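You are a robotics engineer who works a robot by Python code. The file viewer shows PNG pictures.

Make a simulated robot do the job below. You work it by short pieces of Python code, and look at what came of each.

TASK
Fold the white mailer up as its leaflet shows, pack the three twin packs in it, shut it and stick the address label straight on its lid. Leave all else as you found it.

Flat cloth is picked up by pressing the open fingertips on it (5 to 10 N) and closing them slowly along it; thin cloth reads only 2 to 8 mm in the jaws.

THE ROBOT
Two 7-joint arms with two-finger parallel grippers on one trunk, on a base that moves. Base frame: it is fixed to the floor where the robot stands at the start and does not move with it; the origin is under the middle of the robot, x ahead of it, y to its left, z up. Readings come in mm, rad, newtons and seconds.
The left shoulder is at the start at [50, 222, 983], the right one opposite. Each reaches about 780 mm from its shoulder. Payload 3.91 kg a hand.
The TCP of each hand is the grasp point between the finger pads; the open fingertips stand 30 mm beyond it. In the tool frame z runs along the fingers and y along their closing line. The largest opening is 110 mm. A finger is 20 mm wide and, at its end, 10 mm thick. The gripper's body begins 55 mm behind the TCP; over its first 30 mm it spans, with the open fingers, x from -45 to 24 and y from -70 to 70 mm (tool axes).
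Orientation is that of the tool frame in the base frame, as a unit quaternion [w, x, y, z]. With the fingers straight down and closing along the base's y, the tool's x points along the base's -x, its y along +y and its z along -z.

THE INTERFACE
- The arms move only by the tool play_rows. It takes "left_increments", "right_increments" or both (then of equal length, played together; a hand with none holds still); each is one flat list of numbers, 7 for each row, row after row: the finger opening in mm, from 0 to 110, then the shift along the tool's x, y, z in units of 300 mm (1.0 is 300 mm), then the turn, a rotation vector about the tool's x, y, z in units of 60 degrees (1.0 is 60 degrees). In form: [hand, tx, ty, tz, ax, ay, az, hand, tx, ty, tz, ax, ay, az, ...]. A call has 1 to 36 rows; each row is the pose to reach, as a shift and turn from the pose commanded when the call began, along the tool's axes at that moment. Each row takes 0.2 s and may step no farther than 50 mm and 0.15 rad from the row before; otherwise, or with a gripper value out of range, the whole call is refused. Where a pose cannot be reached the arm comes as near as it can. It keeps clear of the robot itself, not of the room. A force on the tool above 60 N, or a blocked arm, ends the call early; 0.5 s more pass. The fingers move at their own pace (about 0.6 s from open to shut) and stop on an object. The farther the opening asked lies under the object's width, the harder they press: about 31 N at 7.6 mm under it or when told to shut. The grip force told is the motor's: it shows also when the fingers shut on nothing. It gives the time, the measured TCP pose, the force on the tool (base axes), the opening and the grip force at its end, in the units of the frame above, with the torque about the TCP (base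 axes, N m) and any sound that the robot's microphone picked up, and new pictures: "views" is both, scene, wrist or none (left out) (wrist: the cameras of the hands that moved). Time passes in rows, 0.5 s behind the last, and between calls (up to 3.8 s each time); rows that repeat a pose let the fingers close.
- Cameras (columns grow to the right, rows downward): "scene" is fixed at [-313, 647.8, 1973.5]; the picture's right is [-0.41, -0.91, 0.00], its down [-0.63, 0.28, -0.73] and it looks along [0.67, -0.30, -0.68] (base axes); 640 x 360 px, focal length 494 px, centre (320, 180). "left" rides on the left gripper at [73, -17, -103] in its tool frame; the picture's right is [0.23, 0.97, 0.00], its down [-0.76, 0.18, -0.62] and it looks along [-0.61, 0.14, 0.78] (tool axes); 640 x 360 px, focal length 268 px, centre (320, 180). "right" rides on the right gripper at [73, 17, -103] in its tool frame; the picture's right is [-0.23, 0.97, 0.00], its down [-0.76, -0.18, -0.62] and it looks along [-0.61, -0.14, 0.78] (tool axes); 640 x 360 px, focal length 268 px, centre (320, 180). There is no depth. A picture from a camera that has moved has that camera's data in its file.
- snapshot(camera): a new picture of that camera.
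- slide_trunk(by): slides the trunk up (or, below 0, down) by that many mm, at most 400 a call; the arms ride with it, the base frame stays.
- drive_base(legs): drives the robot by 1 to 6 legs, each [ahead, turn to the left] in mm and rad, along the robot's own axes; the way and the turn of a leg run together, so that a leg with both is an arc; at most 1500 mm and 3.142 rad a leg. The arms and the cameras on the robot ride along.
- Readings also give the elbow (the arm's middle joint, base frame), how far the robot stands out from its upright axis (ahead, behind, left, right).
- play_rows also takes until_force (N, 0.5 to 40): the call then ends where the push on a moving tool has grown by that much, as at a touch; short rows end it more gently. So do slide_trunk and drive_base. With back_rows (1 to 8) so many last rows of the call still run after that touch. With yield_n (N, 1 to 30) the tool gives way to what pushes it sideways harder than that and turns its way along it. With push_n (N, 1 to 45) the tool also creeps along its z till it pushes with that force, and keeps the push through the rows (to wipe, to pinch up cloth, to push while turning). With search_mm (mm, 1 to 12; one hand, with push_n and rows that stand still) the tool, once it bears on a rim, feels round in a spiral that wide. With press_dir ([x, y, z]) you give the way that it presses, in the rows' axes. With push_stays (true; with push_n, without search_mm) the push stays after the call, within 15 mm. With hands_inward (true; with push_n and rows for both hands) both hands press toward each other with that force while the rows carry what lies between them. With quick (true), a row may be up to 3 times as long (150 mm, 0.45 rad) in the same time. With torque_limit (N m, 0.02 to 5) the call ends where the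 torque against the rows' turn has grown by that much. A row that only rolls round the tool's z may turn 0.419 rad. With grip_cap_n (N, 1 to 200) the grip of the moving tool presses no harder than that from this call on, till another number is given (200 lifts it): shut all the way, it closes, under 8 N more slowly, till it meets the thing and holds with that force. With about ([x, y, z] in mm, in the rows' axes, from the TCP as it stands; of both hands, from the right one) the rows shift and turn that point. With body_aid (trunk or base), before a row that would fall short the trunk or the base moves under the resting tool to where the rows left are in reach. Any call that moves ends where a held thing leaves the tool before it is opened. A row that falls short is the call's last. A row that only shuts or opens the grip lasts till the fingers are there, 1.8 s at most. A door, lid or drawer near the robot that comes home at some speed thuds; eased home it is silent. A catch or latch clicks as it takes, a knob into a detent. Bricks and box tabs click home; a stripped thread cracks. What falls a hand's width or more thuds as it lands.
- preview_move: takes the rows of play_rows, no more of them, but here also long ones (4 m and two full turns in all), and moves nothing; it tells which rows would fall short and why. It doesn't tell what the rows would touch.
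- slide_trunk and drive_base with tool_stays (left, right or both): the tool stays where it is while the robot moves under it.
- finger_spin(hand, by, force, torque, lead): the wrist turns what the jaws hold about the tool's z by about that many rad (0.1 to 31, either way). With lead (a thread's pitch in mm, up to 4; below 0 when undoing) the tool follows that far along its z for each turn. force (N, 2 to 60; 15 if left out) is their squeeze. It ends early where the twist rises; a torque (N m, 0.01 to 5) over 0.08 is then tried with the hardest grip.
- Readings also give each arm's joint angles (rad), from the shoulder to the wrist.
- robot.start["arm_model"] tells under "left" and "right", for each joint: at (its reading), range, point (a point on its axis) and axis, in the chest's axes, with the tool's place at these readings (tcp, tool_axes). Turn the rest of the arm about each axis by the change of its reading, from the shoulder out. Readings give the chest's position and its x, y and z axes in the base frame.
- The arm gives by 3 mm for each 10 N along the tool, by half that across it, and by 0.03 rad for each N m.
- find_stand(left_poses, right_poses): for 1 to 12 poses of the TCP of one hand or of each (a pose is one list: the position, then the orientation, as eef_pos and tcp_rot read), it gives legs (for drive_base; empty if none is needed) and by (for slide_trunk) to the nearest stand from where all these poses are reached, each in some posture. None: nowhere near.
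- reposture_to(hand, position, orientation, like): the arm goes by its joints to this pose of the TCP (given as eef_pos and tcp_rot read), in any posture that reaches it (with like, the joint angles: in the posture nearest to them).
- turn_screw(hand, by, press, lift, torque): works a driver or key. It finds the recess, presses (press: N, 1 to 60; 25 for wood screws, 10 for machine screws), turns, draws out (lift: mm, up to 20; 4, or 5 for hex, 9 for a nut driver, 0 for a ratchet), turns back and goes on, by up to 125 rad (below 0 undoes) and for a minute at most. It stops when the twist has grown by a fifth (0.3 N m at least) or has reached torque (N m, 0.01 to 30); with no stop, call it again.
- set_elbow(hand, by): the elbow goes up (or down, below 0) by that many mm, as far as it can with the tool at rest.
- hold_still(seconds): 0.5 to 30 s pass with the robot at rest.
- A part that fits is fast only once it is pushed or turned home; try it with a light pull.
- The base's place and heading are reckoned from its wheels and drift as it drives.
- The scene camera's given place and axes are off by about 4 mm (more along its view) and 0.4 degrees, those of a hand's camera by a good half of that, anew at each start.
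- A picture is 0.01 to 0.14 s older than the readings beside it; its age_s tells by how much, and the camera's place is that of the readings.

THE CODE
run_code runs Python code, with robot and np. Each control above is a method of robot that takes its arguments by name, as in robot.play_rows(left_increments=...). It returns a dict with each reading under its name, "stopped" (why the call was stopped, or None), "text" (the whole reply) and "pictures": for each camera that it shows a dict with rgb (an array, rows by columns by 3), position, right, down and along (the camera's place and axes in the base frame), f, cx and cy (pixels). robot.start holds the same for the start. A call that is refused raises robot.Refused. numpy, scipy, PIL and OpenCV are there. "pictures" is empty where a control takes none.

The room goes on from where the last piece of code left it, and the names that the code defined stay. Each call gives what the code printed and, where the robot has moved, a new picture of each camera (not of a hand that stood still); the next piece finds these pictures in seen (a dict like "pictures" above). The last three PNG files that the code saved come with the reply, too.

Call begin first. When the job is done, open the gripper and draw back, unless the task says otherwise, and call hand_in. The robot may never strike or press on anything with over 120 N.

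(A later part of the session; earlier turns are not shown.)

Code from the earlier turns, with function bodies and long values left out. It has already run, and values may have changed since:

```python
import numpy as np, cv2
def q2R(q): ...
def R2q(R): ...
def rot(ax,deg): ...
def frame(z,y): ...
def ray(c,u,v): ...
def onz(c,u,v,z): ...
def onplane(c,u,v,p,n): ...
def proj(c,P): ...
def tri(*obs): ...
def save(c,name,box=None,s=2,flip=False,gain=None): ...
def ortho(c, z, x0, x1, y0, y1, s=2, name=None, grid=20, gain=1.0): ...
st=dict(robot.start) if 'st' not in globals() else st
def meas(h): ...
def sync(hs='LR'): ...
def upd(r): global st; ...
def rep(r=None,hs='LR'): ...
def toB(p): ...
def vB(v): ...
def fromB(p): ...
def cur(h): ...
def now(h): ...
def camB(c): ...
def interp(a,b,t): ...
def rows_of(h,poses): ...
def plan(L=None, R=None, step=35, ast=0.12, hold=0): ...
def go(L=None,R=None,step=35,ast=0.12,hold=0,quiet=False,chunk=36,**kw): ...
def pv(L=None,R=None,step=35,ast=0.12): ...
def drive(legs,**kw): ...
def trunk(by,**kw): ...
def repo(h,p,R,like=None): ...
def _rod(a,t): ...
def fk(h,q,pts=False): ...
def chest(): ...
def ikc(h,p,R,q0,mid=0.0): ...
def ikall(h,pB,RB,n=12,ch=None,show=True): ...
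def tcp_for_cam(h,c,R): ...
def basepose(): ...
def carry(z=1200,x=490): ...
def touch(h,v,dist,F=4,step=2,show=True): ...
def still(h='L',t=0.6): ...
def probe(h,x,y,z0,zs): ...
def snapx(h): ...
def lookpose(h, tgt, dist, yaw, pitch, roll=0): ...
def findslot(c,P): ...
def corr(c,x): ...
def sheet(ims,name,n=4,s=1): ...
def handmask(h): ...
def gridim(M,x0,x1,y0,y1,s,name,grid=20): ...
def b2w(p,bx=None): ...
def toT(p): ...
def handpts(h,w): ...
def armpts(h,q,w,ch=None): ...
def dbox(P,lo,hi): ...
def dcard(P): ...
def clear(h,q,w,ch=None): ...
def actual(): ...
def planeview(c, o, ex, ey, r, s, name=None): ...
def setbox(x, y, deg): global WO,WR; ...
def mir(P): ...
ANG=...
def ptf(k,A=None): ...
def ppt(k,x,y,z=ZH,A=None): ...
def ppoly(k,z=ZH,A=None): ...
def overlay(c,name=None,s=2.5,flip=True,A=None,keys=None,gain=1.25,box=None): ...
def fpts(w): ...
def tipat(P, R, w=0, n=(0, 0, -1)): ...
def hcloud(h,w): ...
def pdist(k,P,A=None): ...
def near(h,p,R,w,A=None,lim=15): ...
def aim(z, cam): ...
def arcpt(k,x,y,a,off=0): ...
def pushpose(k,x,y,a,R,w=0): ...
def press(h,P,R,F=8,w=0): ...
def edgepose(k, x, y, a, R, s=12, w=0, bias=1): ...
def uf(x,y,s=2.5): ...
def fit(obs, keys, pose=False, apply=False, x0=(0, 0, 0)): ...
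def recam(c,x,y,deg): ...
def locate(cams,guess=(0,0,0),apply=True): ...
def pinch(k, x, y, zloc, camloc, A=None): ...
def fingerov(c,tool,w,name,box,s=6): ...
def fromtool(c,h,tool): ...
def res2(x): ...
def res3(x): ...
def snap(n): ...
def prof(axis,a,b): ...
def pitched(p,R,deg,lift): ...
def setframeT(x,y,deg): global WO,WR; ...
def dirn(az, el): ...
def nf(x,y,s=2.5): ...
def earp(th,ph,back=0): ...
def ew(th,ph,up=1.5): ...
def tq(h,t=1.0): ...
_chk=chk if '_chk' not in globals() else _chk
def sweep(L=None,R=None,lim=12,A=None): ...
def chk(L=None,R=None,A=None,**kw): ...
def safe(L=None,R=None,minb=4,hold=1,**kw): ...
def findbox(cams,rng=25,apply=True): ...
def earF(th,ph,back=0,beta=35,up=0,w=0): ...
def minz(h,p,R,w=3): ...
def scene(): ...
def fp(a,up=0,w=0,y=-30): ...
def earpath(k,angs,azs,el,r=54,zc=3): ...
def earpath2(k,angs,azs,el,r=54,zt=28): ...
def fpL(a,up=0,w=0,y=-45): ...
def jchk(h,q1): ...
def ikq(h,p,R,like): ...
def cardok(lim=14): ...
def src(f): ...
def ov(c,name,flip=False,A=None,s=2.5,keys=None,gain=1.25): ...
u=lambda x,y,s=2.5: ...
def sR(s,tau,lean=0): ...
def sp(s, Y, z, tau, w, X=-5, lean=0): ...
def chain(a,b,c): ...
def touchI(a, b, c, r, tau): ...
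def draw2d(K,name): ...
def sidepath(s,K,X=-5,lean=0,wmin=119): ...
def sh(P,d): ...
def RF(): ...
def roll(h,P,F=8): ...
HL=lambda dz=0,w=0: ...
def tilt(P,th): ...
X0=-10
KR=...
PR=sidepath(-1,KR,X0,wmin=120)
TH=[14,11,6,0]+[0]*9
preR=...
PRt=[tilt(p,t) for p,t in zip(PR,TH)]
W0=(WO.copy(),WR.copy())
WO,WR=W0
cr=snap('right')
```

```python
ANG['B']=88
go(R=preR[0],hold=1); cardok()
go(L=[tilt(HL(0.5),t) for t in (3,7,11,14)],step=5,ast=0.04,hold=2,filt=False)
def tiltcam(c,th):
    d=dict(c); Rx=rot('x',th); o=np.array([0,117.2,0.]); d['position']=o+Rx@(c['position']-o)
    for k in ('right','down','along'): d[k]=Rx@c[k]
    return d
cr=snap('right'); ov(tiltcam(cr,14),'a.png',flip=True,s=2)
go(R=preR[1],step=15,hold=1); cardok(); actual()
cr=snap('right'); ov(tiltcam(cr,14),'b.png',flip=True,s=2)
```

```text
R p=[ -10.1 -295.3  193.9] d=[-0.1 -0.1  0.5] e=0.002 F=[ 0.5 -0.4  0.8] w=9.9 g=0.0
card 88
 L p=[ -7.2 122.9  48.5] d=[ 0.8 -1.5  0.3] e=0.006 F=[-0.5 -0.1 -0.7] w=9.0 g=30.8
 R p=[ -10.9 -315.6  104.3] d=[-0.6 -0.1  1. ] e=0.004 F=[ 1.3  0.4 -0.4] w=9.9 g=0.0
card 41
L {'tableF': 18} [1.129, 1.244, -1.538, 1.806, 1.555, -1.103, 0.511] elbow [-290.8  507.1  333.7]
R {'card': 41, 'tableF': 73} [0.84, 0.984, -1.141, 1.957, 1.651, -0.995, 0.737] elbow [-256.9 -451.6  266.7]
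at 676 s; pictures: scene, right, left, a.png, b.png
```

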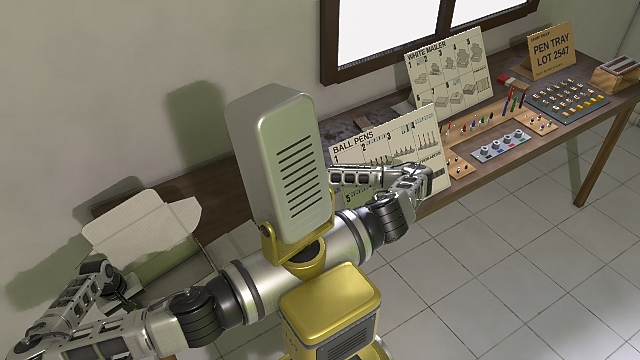

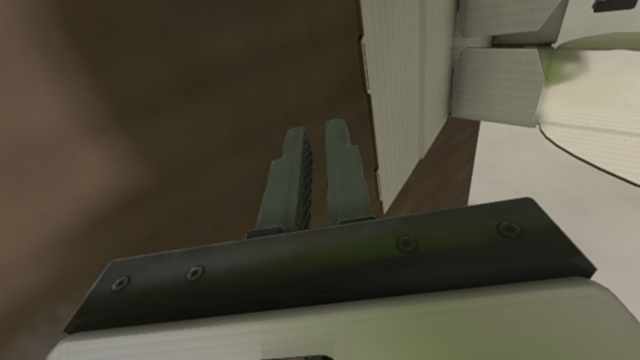

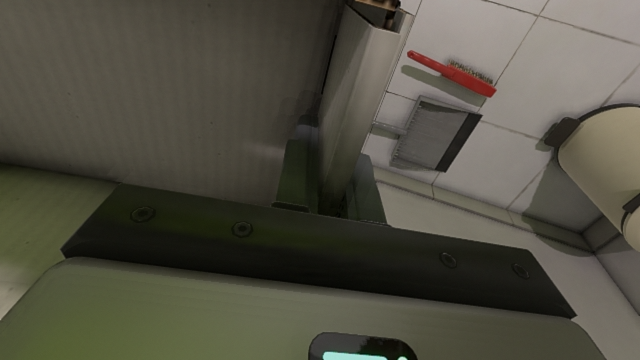

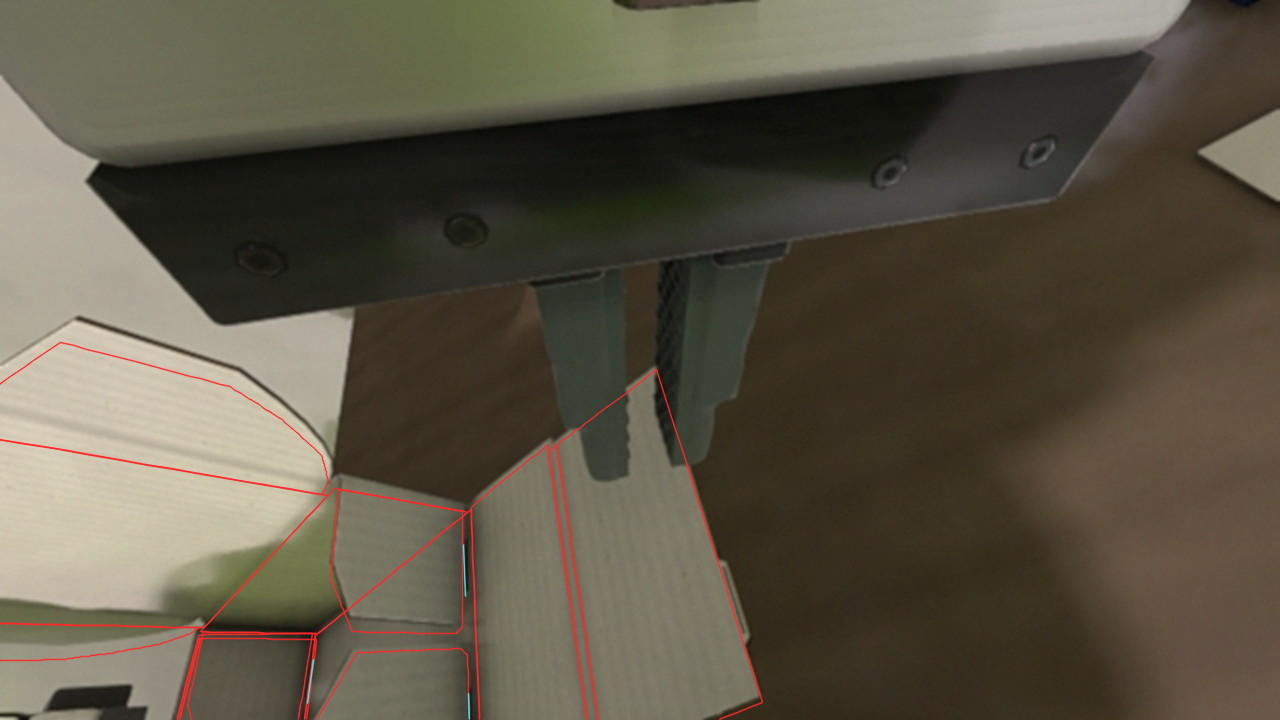

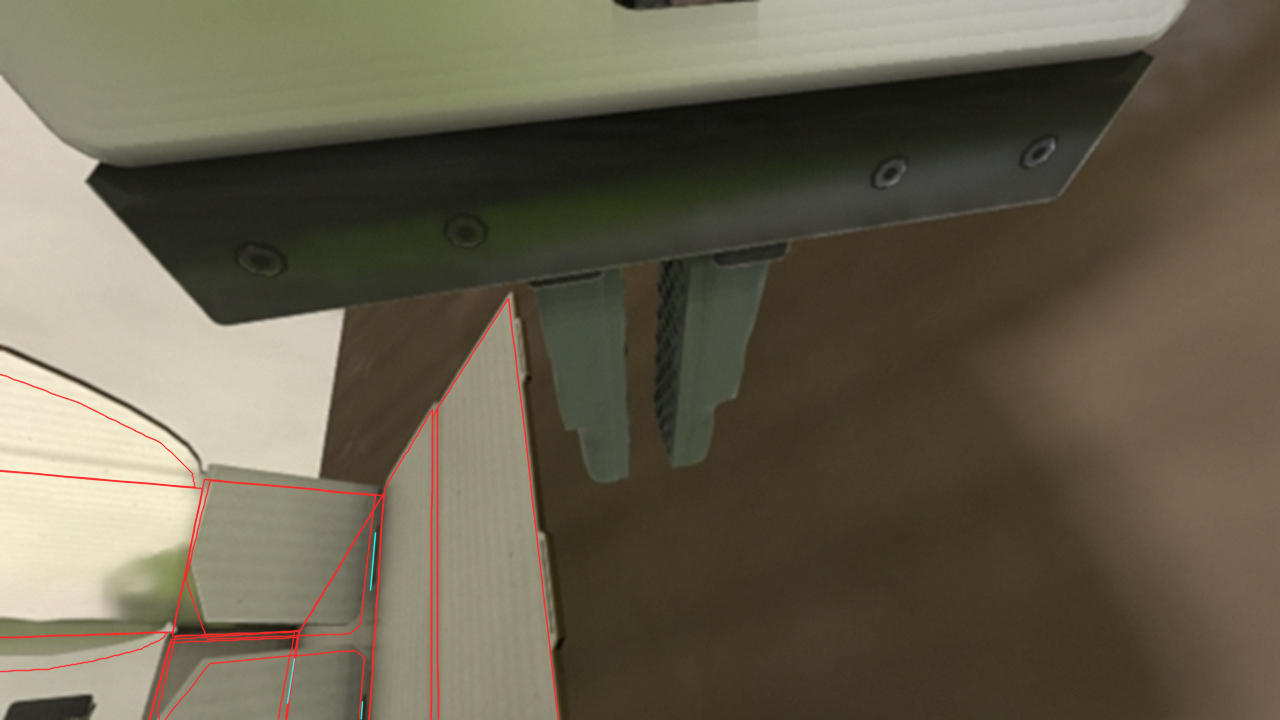

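```python
def LF(): print('   L holds F',vB(st['left_contact_force']),'p',now('L')[0])
go(R=preR[2],step=15,hold=1); cardok()
r=go(R=preR[3:]+PRt[:1],step=8,hold=1,until_force=5); cardok(); LF()
c1=snap('right')
if not r['stopped']:
    r=go(R=PRt[1:4],L=[tilt(HL(0.3),t) for t in TH[1:4]],step=6,ast=0.04,hold=1,until_force=6,filt=False); cardok()
c2=snap('right')
ov(tiltcam(c1,14),'a.png',flip=True,A={**ANG,'Sr':5,'Mr':13,'Ir':12},s=2)
ov(c2,'b.png',flip=True,A={**ANG,'Sr':45,'Mr':15,'Ir':14},s=2)
```

```text
R p=[ -10.7 -281.4   69.8] d=[-0.5  0.7 -0. ] e=0.002 F=[-0.4 -0.4  0.5] w=9.9 g=0.0
card 46
 R p=[  -8.1 -263.2  140.3] d=[ 1.3 -0.3  0.2] e=0.003 F=[-0.   0.5 -0.7] w=9.8 g=0.0
card 69
   L holds F [-0.1 -0.1  0. ] p [ -7.2 122.6  48.9]
 L p=[ -7.7 111.5  49.7] d=[ 0.3 -1.1  1.4] e=0.011 F=[-0.7  0.3 -1.1] w=9.0 g=31.4
 R p=[ -11.5 -229.1  119.3] d=[-1.5  0.6 -0.5] e=0.003 F=[-0.1 -0.1  0.4] w=30.0 g=0.0
card 67
at 683 s; pictures: scene, right, left, a.png, b.png
```

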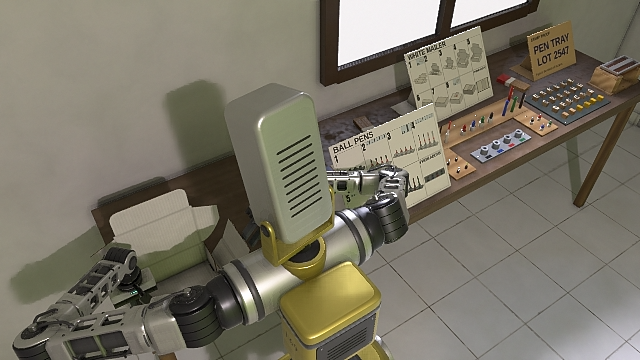

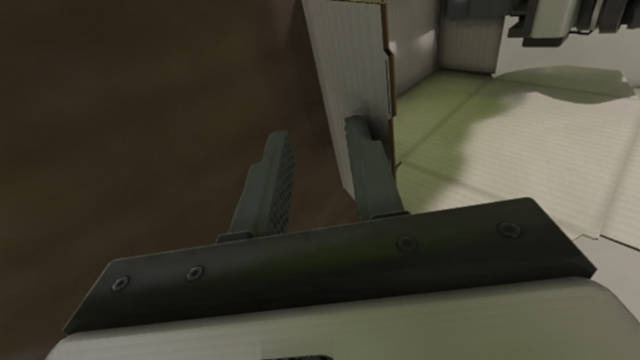

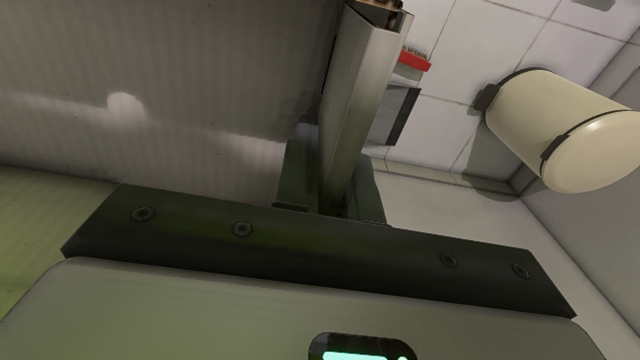

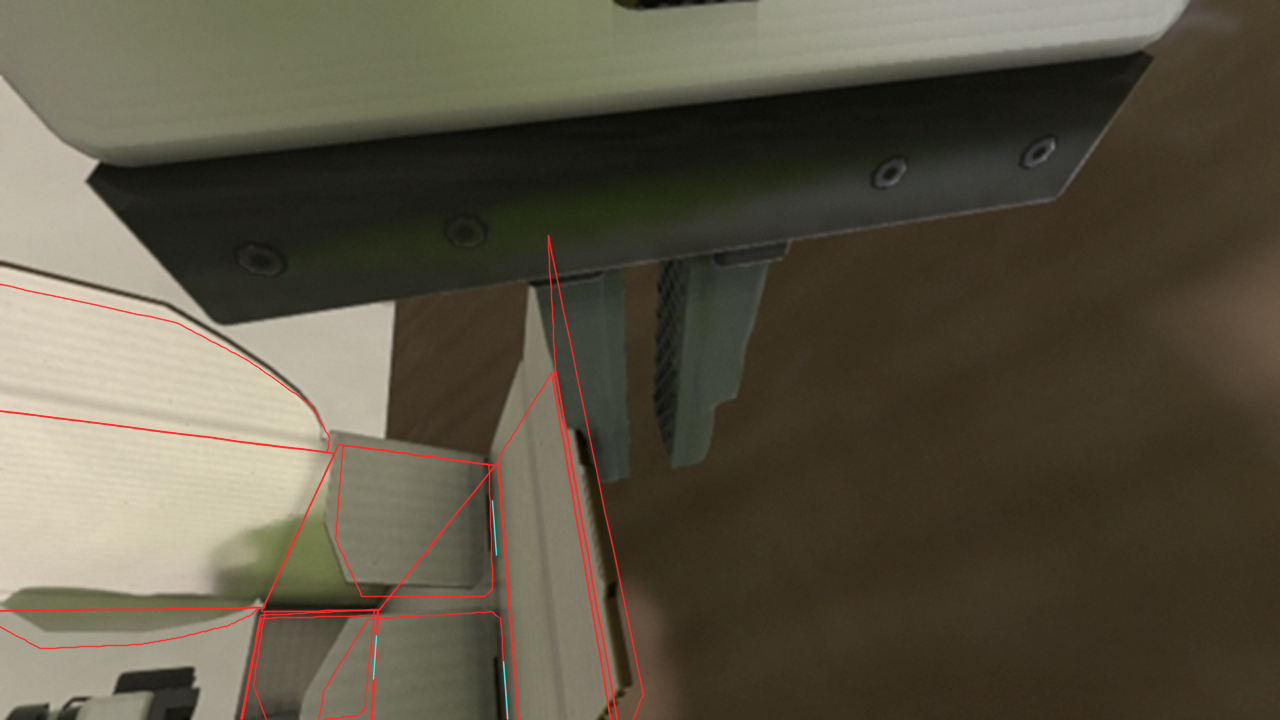

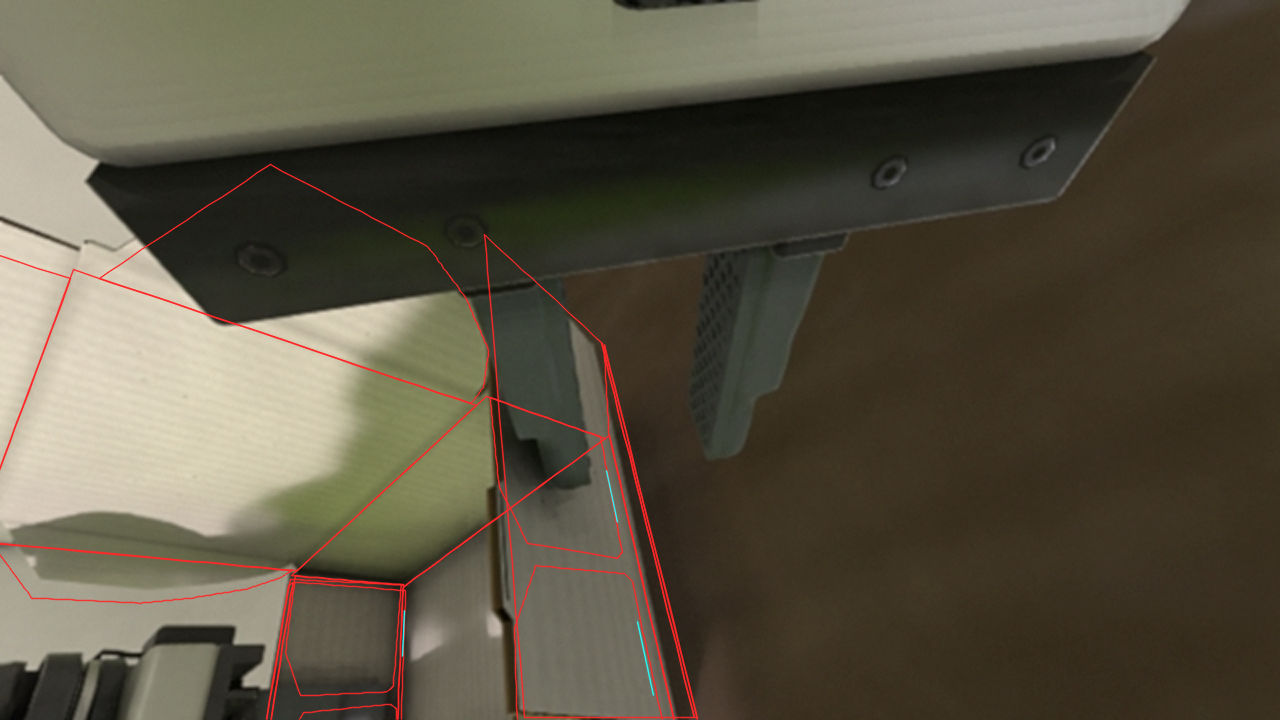

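```python
go(L=tilt(HL(-2.5),-0.7),step=1,hold=2,filt=False)
r=go(R=PR[4:7],step=8,hold=1,until_force=5); cardok(); LF()
c1=snap('right'); KK=['Sr','Mr','Ir','base','B','F']
ov(c1,'a.png',flip=True,A={**ANG,'Sr':90,'Mr':15,'Ir':14},s=2,keys=KK)
if not r['stopped']:
    r=go(R=PR[7:11],step=6,hold=1,until_force=5); cardok(); LF()
    c2=snap('right'); ov(c2,'b.png',flip=True,A={**ANG,'Sr':90,'Mr':62,'Ir':28},s=2,keys=KK)
```

```text
L p=[ -6.4 111.5  48.4] d=[ 1.6 -0.6  3. ] e=0.006 F=[1.4 1.6 2.5] w=9.0 g=31.0
 R p=[ -11.9 -149.   130.5] d=[-1.3 -0.4  0.5] e=0.004 F=[ 0.3 -1.5 -0.6] w=87.2 g=0.1
card 51
   L holds F [0.3 1.2 3.4] p [ -6.5 111.4  48.4]
 R p=[ -10.2 -103.6   92.7] d=[-0.1 -0.2 -0.4] e=0.003 F=[ 0.9 -0.4  0.3] w=75.9 g=0.0
card 53
   L holds F [-0.8  1.3  2.9] p [ -6.6 111.2  48.4]
at 691 s; pictures: scene, right, a.png, b.png
```

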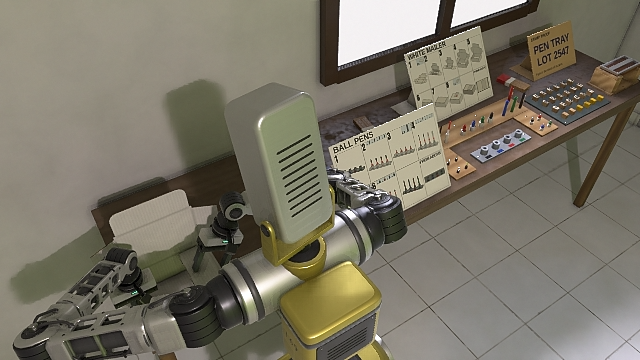

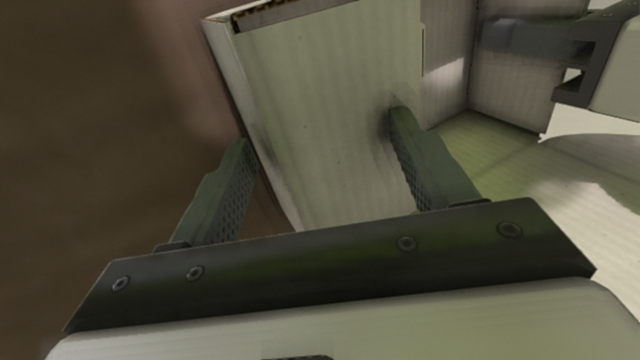

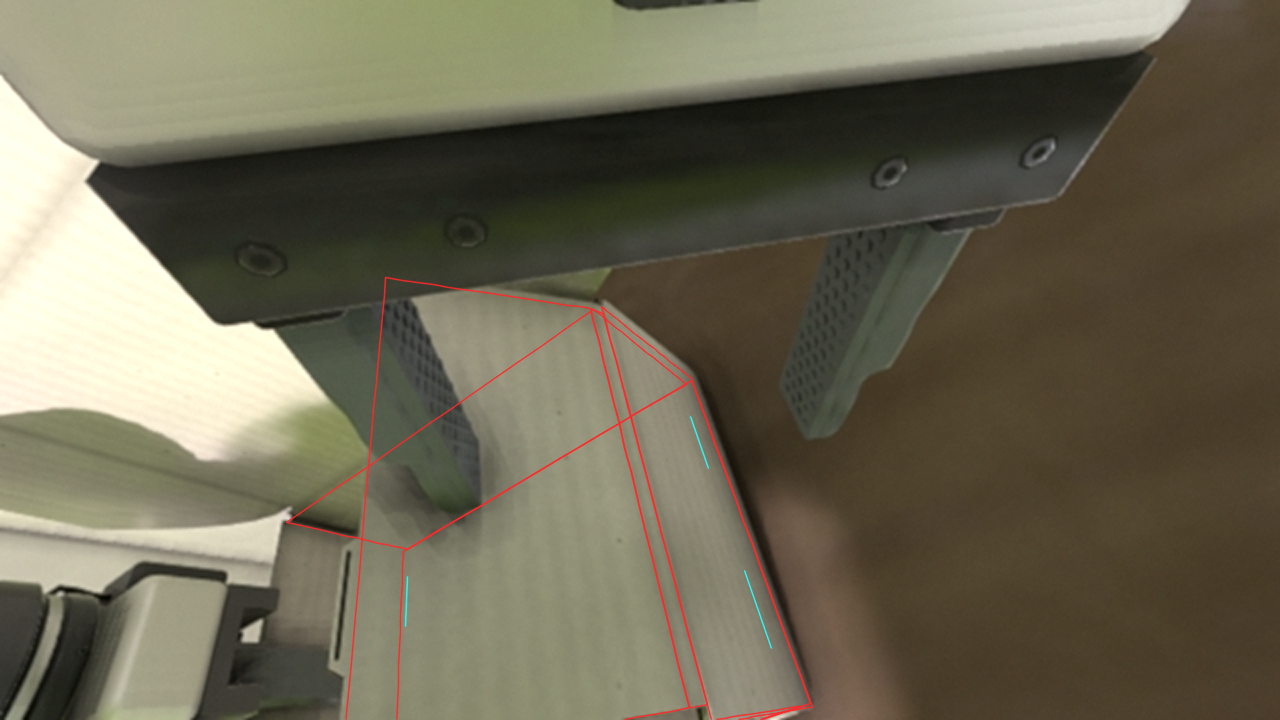

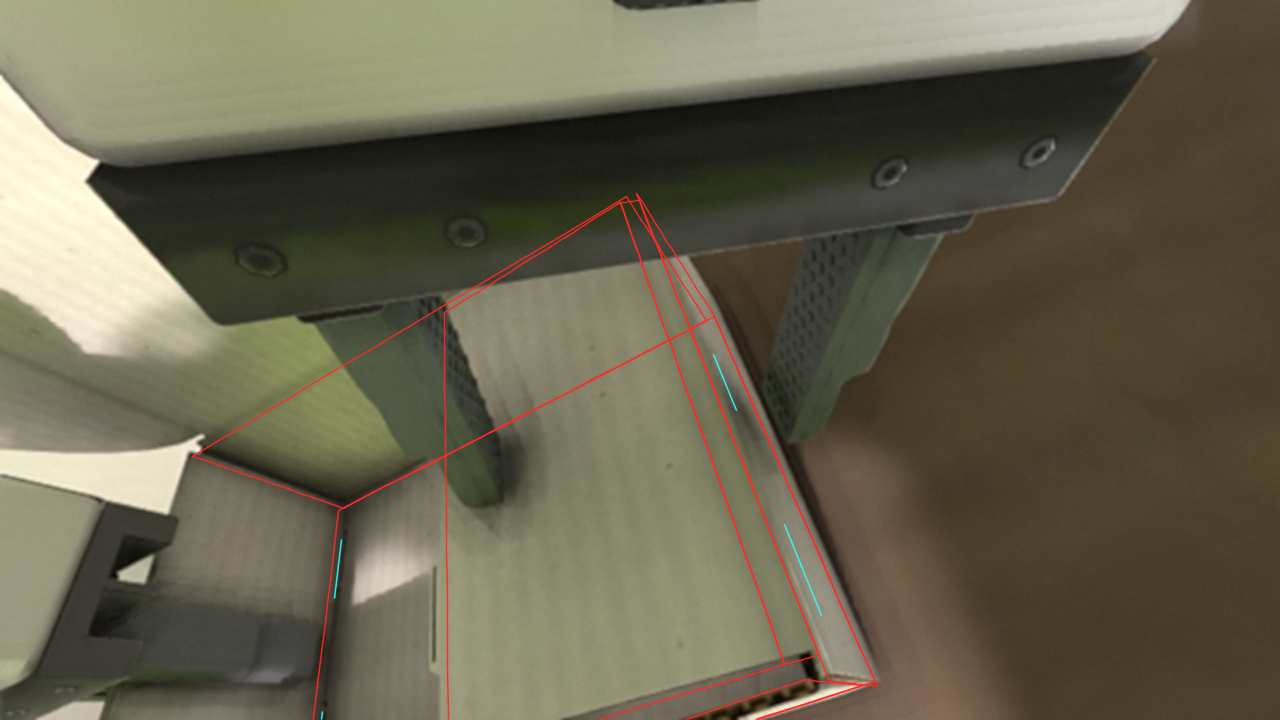

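```python
K2=[(90,74,31,54,22,0),(90,85,35,55,16,0),(90,90,45,56,10,0),(90,90,53,57,7,0),(90,90,60,58,5,0),(90,90,67,60,2.5,0),(90,90,73,61,0,0)]
P2=sidepath(-1,K2,X0,wmin=120)
print([round(p[2],1) for p in P2])
r=roll('R',P2); cardok(); LF()
c2=snap('right'); ov(c2,'a.png',flip=True,A={**ANG,'Sr':90,'Mr':90,'Ir':73},s=2,keys=KK)
```

```text
[np.float64(68.3), np.float64(61.7), np.float64(52.5), np.float64(46.9), np.float64(41.5), np.float64(35.9), np.float64(30.3)]
 R p=[-11.  -99.   83.3] d=[-1.   0.6 -0.1] e=0.002 F=[ 0.4 -0.6  0.6] w=68.2 g=1.6
 R p=[ -9.  -99.2  73.6] d=[ 1.  -0.6 -0.2] e=0.003 F=[-0.1 -0.3  1.5] w=62.4 g=0.5
 R p=[-11.  -99.4  65.7] d=[-1.  -0.1  0.1] e=0.003 F=[0.1 1.  1.7] w=52.6 g=0.4
 R p=[ -10.6 -100.7   62.2] d=[-0.6 -0.3  0.8] e=0.002 F=[0.6 2.6 0.5] w=47.1 g=1.2
 R p=[ -10.7 -101.7   59.3] d=[-0.7  0.3  1.6] e=0.004 F=[-1.7 -0.5  1.6] w=39.8 g=2.6
 R p=[  -9.8 -103.7   53.7] d=[ 0.2 -0.3  0.1] e=0.003 F=[ 0.5  1.8 -0.4] w=36.4 g=0.9
 R p=[  -9.  -104.2   52. ] d=[1.  0.7 0.8] e=0.004 F=[-0.5  0.4  0.4] w=30.7 g=1.1
card 109
   L holds F [-0.5 -0.7  3.6] p [ -7.1 111.1  47.7]
at 704 s; pictures: scene, right, a.png
```

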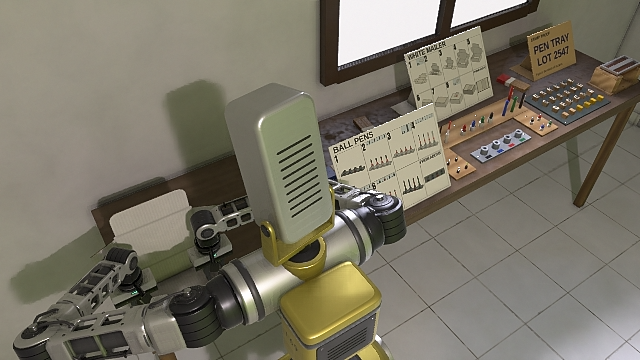

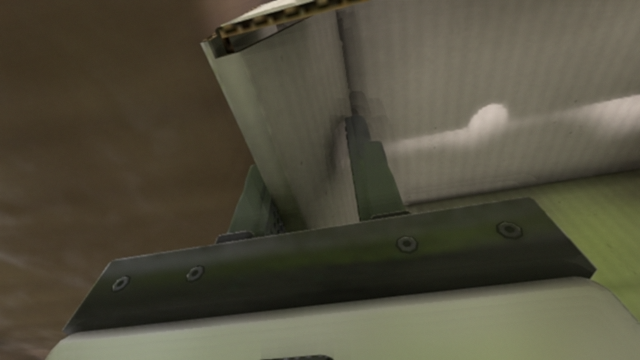

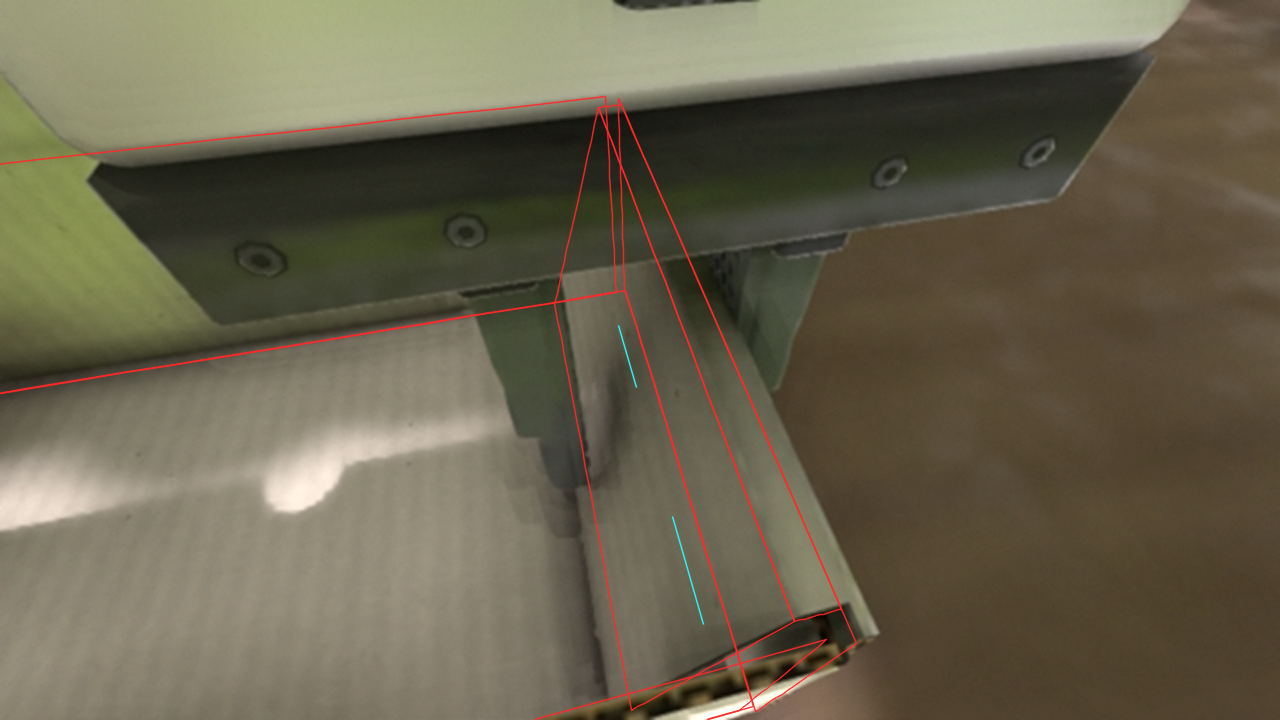

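```python
RR=sR(-1,0)
go(R=(np.array([-8,-107,48]),RR,None),step=2,hold=1,filt=False,quiet=True)
go(R=(np.array([-8,-107,48]),RR,22),hold=2,filt=False)
go(R=(np.array([-8,-109.5,49]),RR,12),step=1.5,hold=3,filt=False); LF()
r=go(R=(np.array([-8,-112,50]),RR,0),step=1.5,hold=6,filt=False); LF()
c3=snap('right'); save(c3,'a.png',box=(200,0,380,130),s=7,flip=True,gain=1.4)
```

```text
R p=[  -7.4 -106.6   48.4] d=[0.6 0.4 0.4] e=0.014 F=[ 0.4 -2.   2.3] w=25.7 g=13.4
 R p=[  -7.9 -108.8   48.5] d=[ 0.1  0.7 -0.5] e=0.013 F=[-0.5 -1.8  3. ] w=19.3 g=19.6
   L holds F [-0.4  0.1  1.7] p [ -7.2 111.4  47.7]
 R p=[  -7.7 -112.8   49.5] d=[ 0.3 -0.8 -0.5] e=0.004 F=[ 1.9 -3.3  0.3] w=8.5 g=31.1
   L holds F [-0.6  3.4  2.6] p [ -6.7 112.   49. ]
at 709 s; pictures: scene, right, a.png
```

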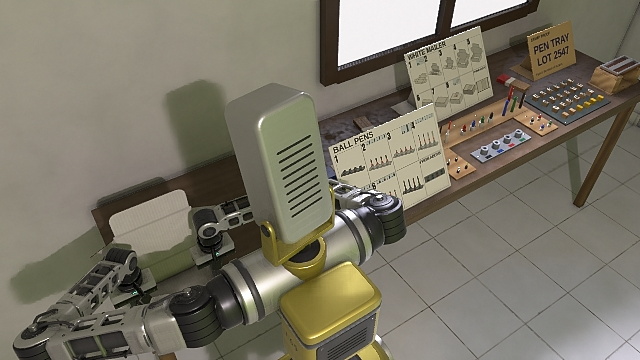

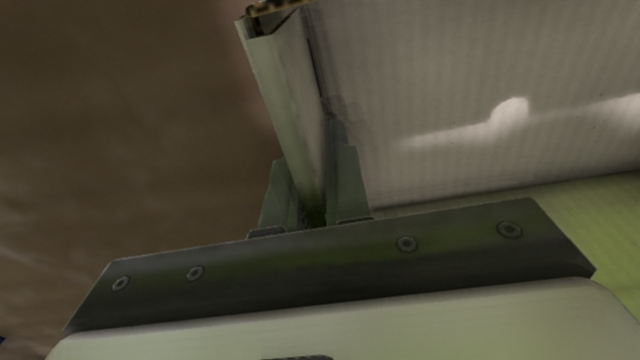

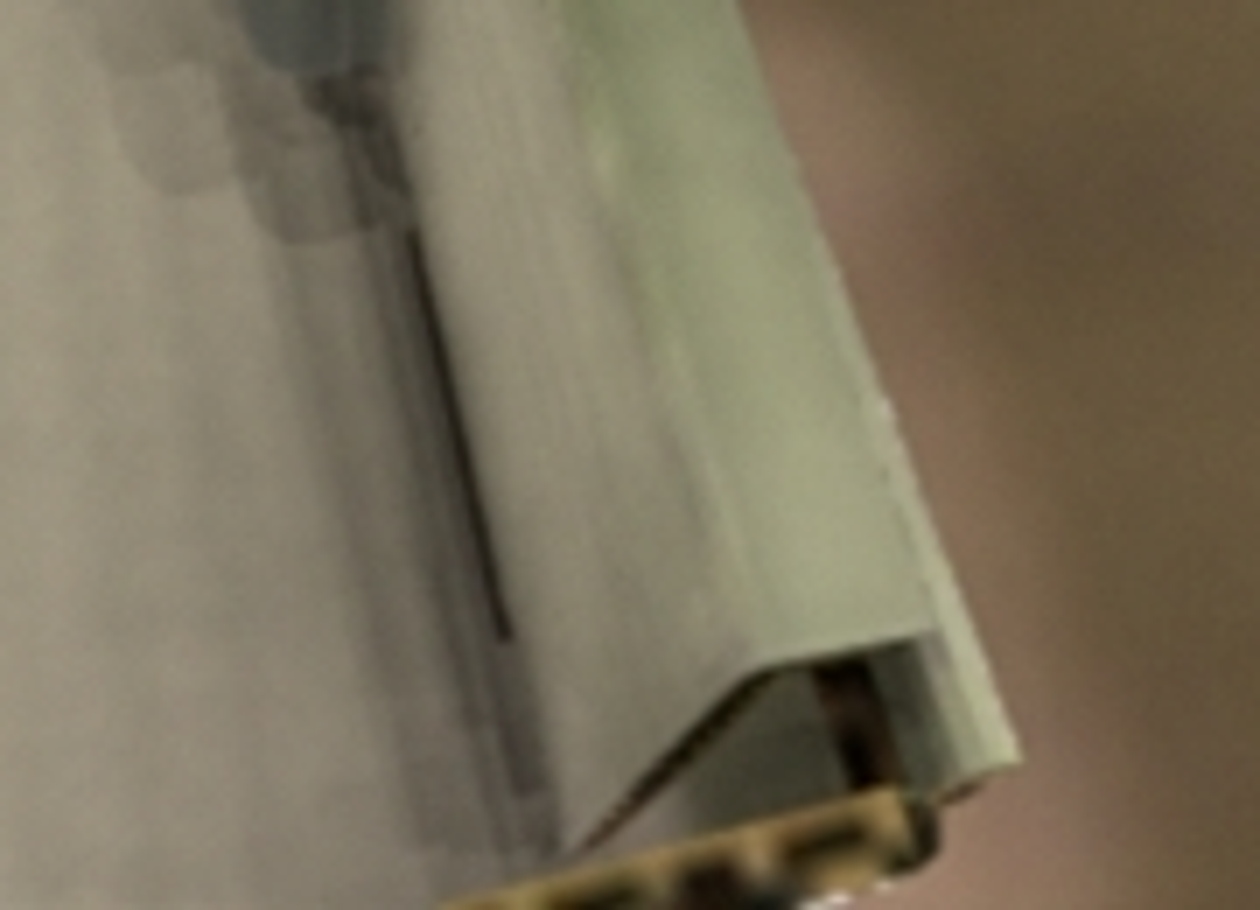

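```python
r=go(R=(np.array([-8,-111,50]),RR,40),hold=4,filt=False); LF()
c3=snap('right'); save(c3,'a.png',box=(200,0,380,130),s=7,flip=True,gain=1.4)
```

```text
R p=[  -8.6 -110.4   50.1] d=[-0.6  0.6  0.1] e=0.004 F=[0.1 0.2 0.8] w=39.8 g=0.0
   L holds F [-0.7  1.2  3.3] p [ -6.6 111.6  49. ]
at 711 s; pictures: scene, right, a.png
```

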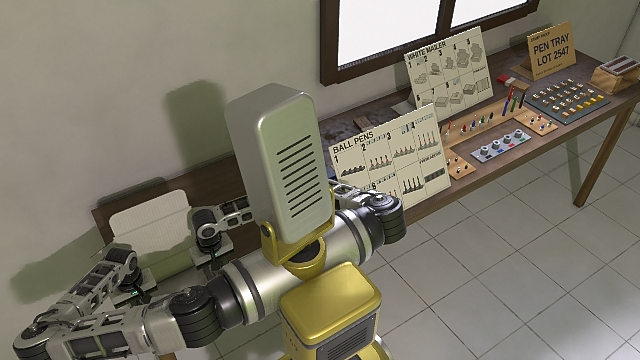

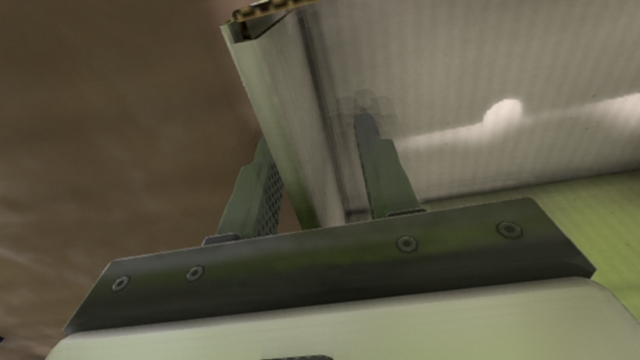

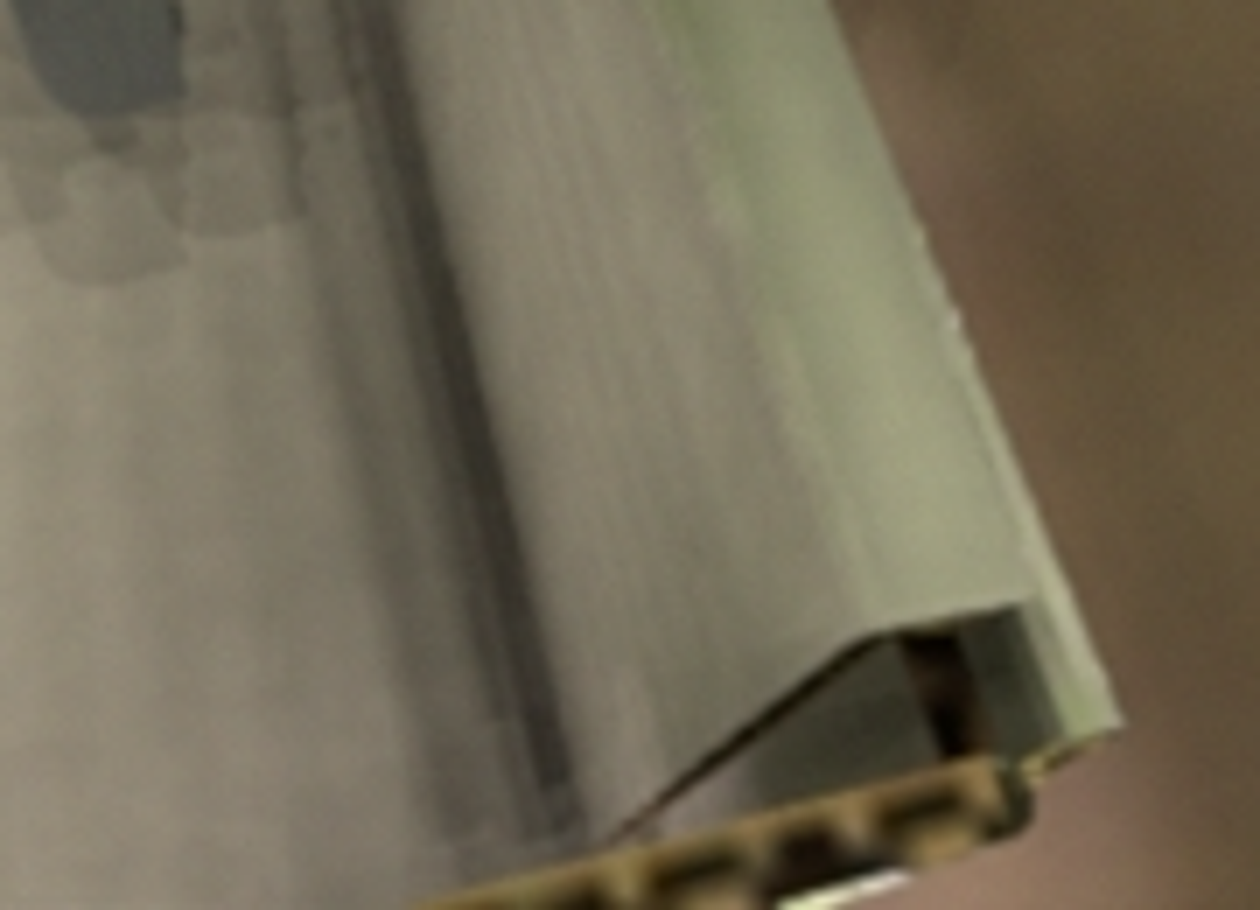

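```python
for X in (-30,22):
    go(R=(np.array([X,-111,44]),RR,30),step=10,hold=1,filt=False)
    go(R=(np.array([X,-112.3,44]),RR,0),hold=5,filt=False)
    go(R=(np.array([X,-112.3,41]),RR,0),step=1,hold=3,filt=False)
    c=snap('right')
    go(R=(np.array([X,-112.3,42]),RR,30),hold=3,filt=False); LF()
go(R=(np.array([-7,-110,43]),RR,40),step=10,hold=2,filt=False)
c3=snap('right'); save(c3,'a.png',box=(200,0,380,130),s=7,flip=True,gain=1.4)
```

```text
R p=[ -31.3 -110.    44.1] d=[-1.3  1.   0.1] e=0.006 F=[-0.9  0.7 -0.4] w=29.6 g=0.0
 R p=[ -30.8 -111.4   43.3] d=[-0.8  0.9 -0.7] e=0.006 F=[-0.7 -3.5  0.5] w=8.5 g=31.0
 R p=[ -30.8 -111.5   43.3] d=[-0.8  0.8  2.3] e=0.006 F=[-1.4 -4.   6.9] w=8.5 g=31.0
 R p=[ -29.8 -111.5   40. ] d=[ 0.2  0.8 -2. ] e=0.005 F=[ 0.7  0.7 -0.9] w=29.5 g=0.3
   L holds F [0.2 0.7 2.8] p [ -7.4 111.1  48.3]
 R p=[  21.  -110.2   42.6] d=[-1.   0.8 -1.4] e=0.005 F=[-0.3  0.5  0.6] w=29.5 g=0.2
 R p=[  22.9 -113.2   43.1] d=[ 0.9 -0.9 -0.9] e=0.005 F=[ 0.2 -2.6  1.5] w=8.7 g=30.7
 R p=[  22.9 -113.1   43.1] d=[ 0.9 -0.8  2.1] e=0.005 F=[-0.7 -4.5  6.5] w=8.7 g=30.2
 R p=[  20.7 -111.5   39.5] d=[-1.3  0.8 -2.5] e=0.003 F=[-0.  -0.8  0.8] w=29.8 g=0.1
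   L holds F [-0.8  1.1  2. ] p [ -7.5 111.2  48.3]
 R p=[  -6.8 -108.5   43.2] d=[0.2 1.5 0.2] e=0.007 F=[ 0.5  0.1 -1. ] w=39.6 g=0.3
at 722 s; pictures: scene, right, a.png
```

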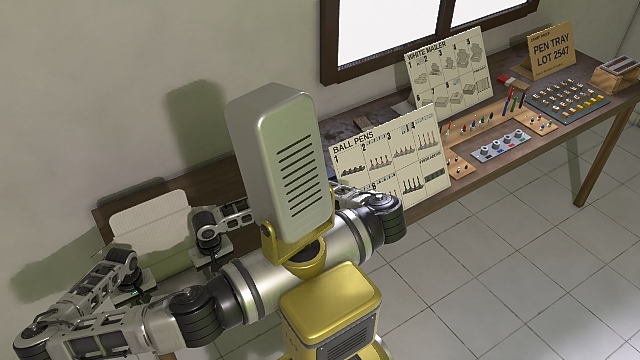

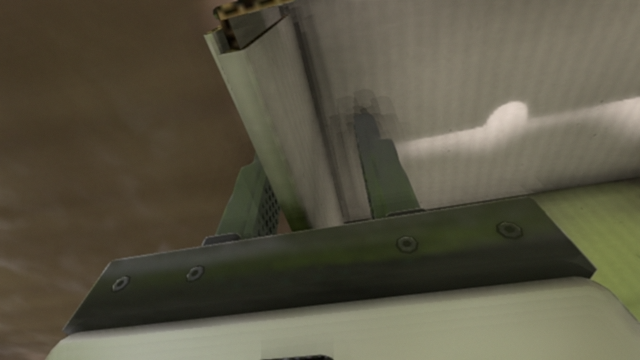

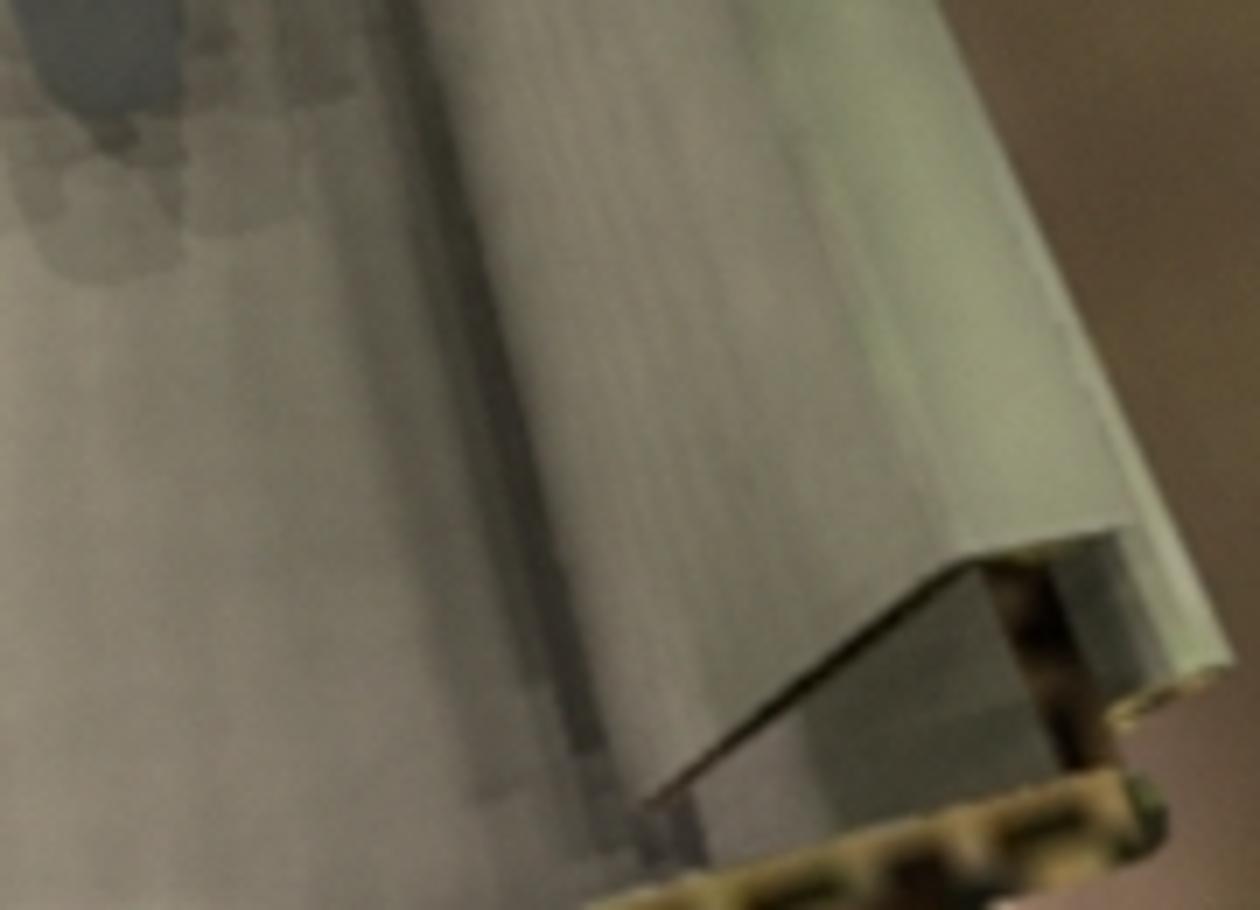

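```python
ANG.update(Sr=90,Mr=90,Ir=90)
p,R=now('L'); go(L=(p,R,36),hold=3,filt=False)
p,R=cur('L'); pr,Rr=cur('R')
go(L=(p+[0,0,85],R,36),R=(pr+[0,0,90],Rr,40),step=20,hold=1)
# right hand away, left camera looks at the right wall
Rv=aim([0,-0.12,-1],[0,1,0])
way=[(np.array([-70,60,140]),aim([0,0,-1],[-1,1,0]),70),(np.array([-30,-45,125]),Rv,90)]
go(R=(np.array([-60,-260,190]),sR(-1,20),40),hold=0,quiet=True)
m=chk(L=way)
```

```text
L p=[ -5.  109.4  49.2] d=[ 2.4 -1.7  0.9] e=0.000 F=[-0.3  0.1  0.1] w=35.9 g=0.1
 L p=[ -6.3 110.3 134.3] d=[ 0.8 -0.5  0.7] e=0.000 F=[1.  0.1 0.4] w=35.9 g=0.1
 R p=[  -5.8 -108.1  132.2] d=[ 0.8  1.3 -0.6] e=0.005 F=[-0.3  0.2 -0.3] w=39.6 g=0.0
14 rows {'Lmg': (0.24, 6)}
  q L [1.35, 0.86, -1.58, 2.1, 1.4, -1.38, -0.34]
  box: {}
at 725 s; pictures: scene, right, left
```

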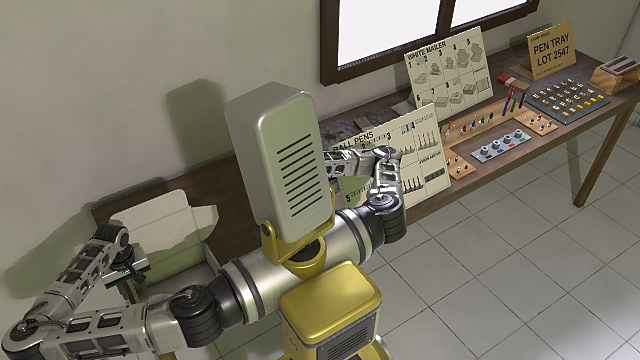

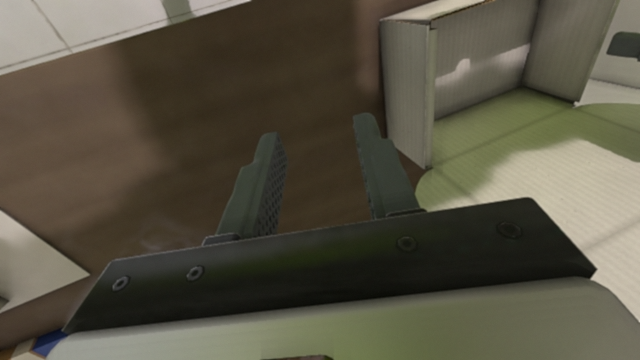

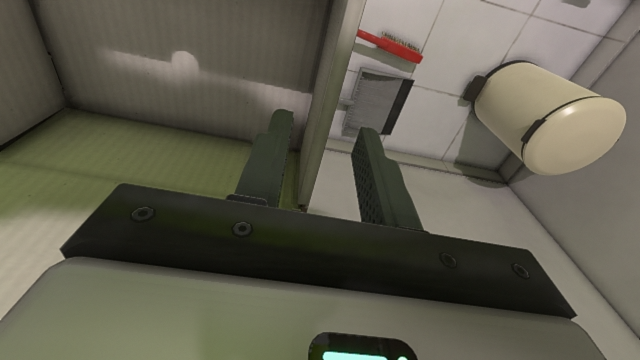

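```python
way=[(np.array([-70,60,140]),aim([0,0,-1],[-1,1,0]),70),(np.array([-15,-30,125]),Rv,70),(np.array([-10,-40,70]),Rv,70)]
r=safe(L=way)
cl=snap('left'); save(cl,'a.png',box=(160,40,480,220),s=4,flip=True,gain=1.4)
ov(cl,'b.png',flip=True,s=2)
```

```text
16 rows {'Lmg': (0.24, 6), 'LtableF': (39.0, 15)}
  q L [1.26, 0.82, -1.62, 1.95, 1.31, -1.28, -0.42]
  box: {}
 L p=[-10. -42.  70.] d=[ 0. -2.  0.] e=0.008 F=[ 0.1 -1.  -1.6] w=70.0 g=0.1
at 729 s; pictures: scene, left, a.png, b.png
```

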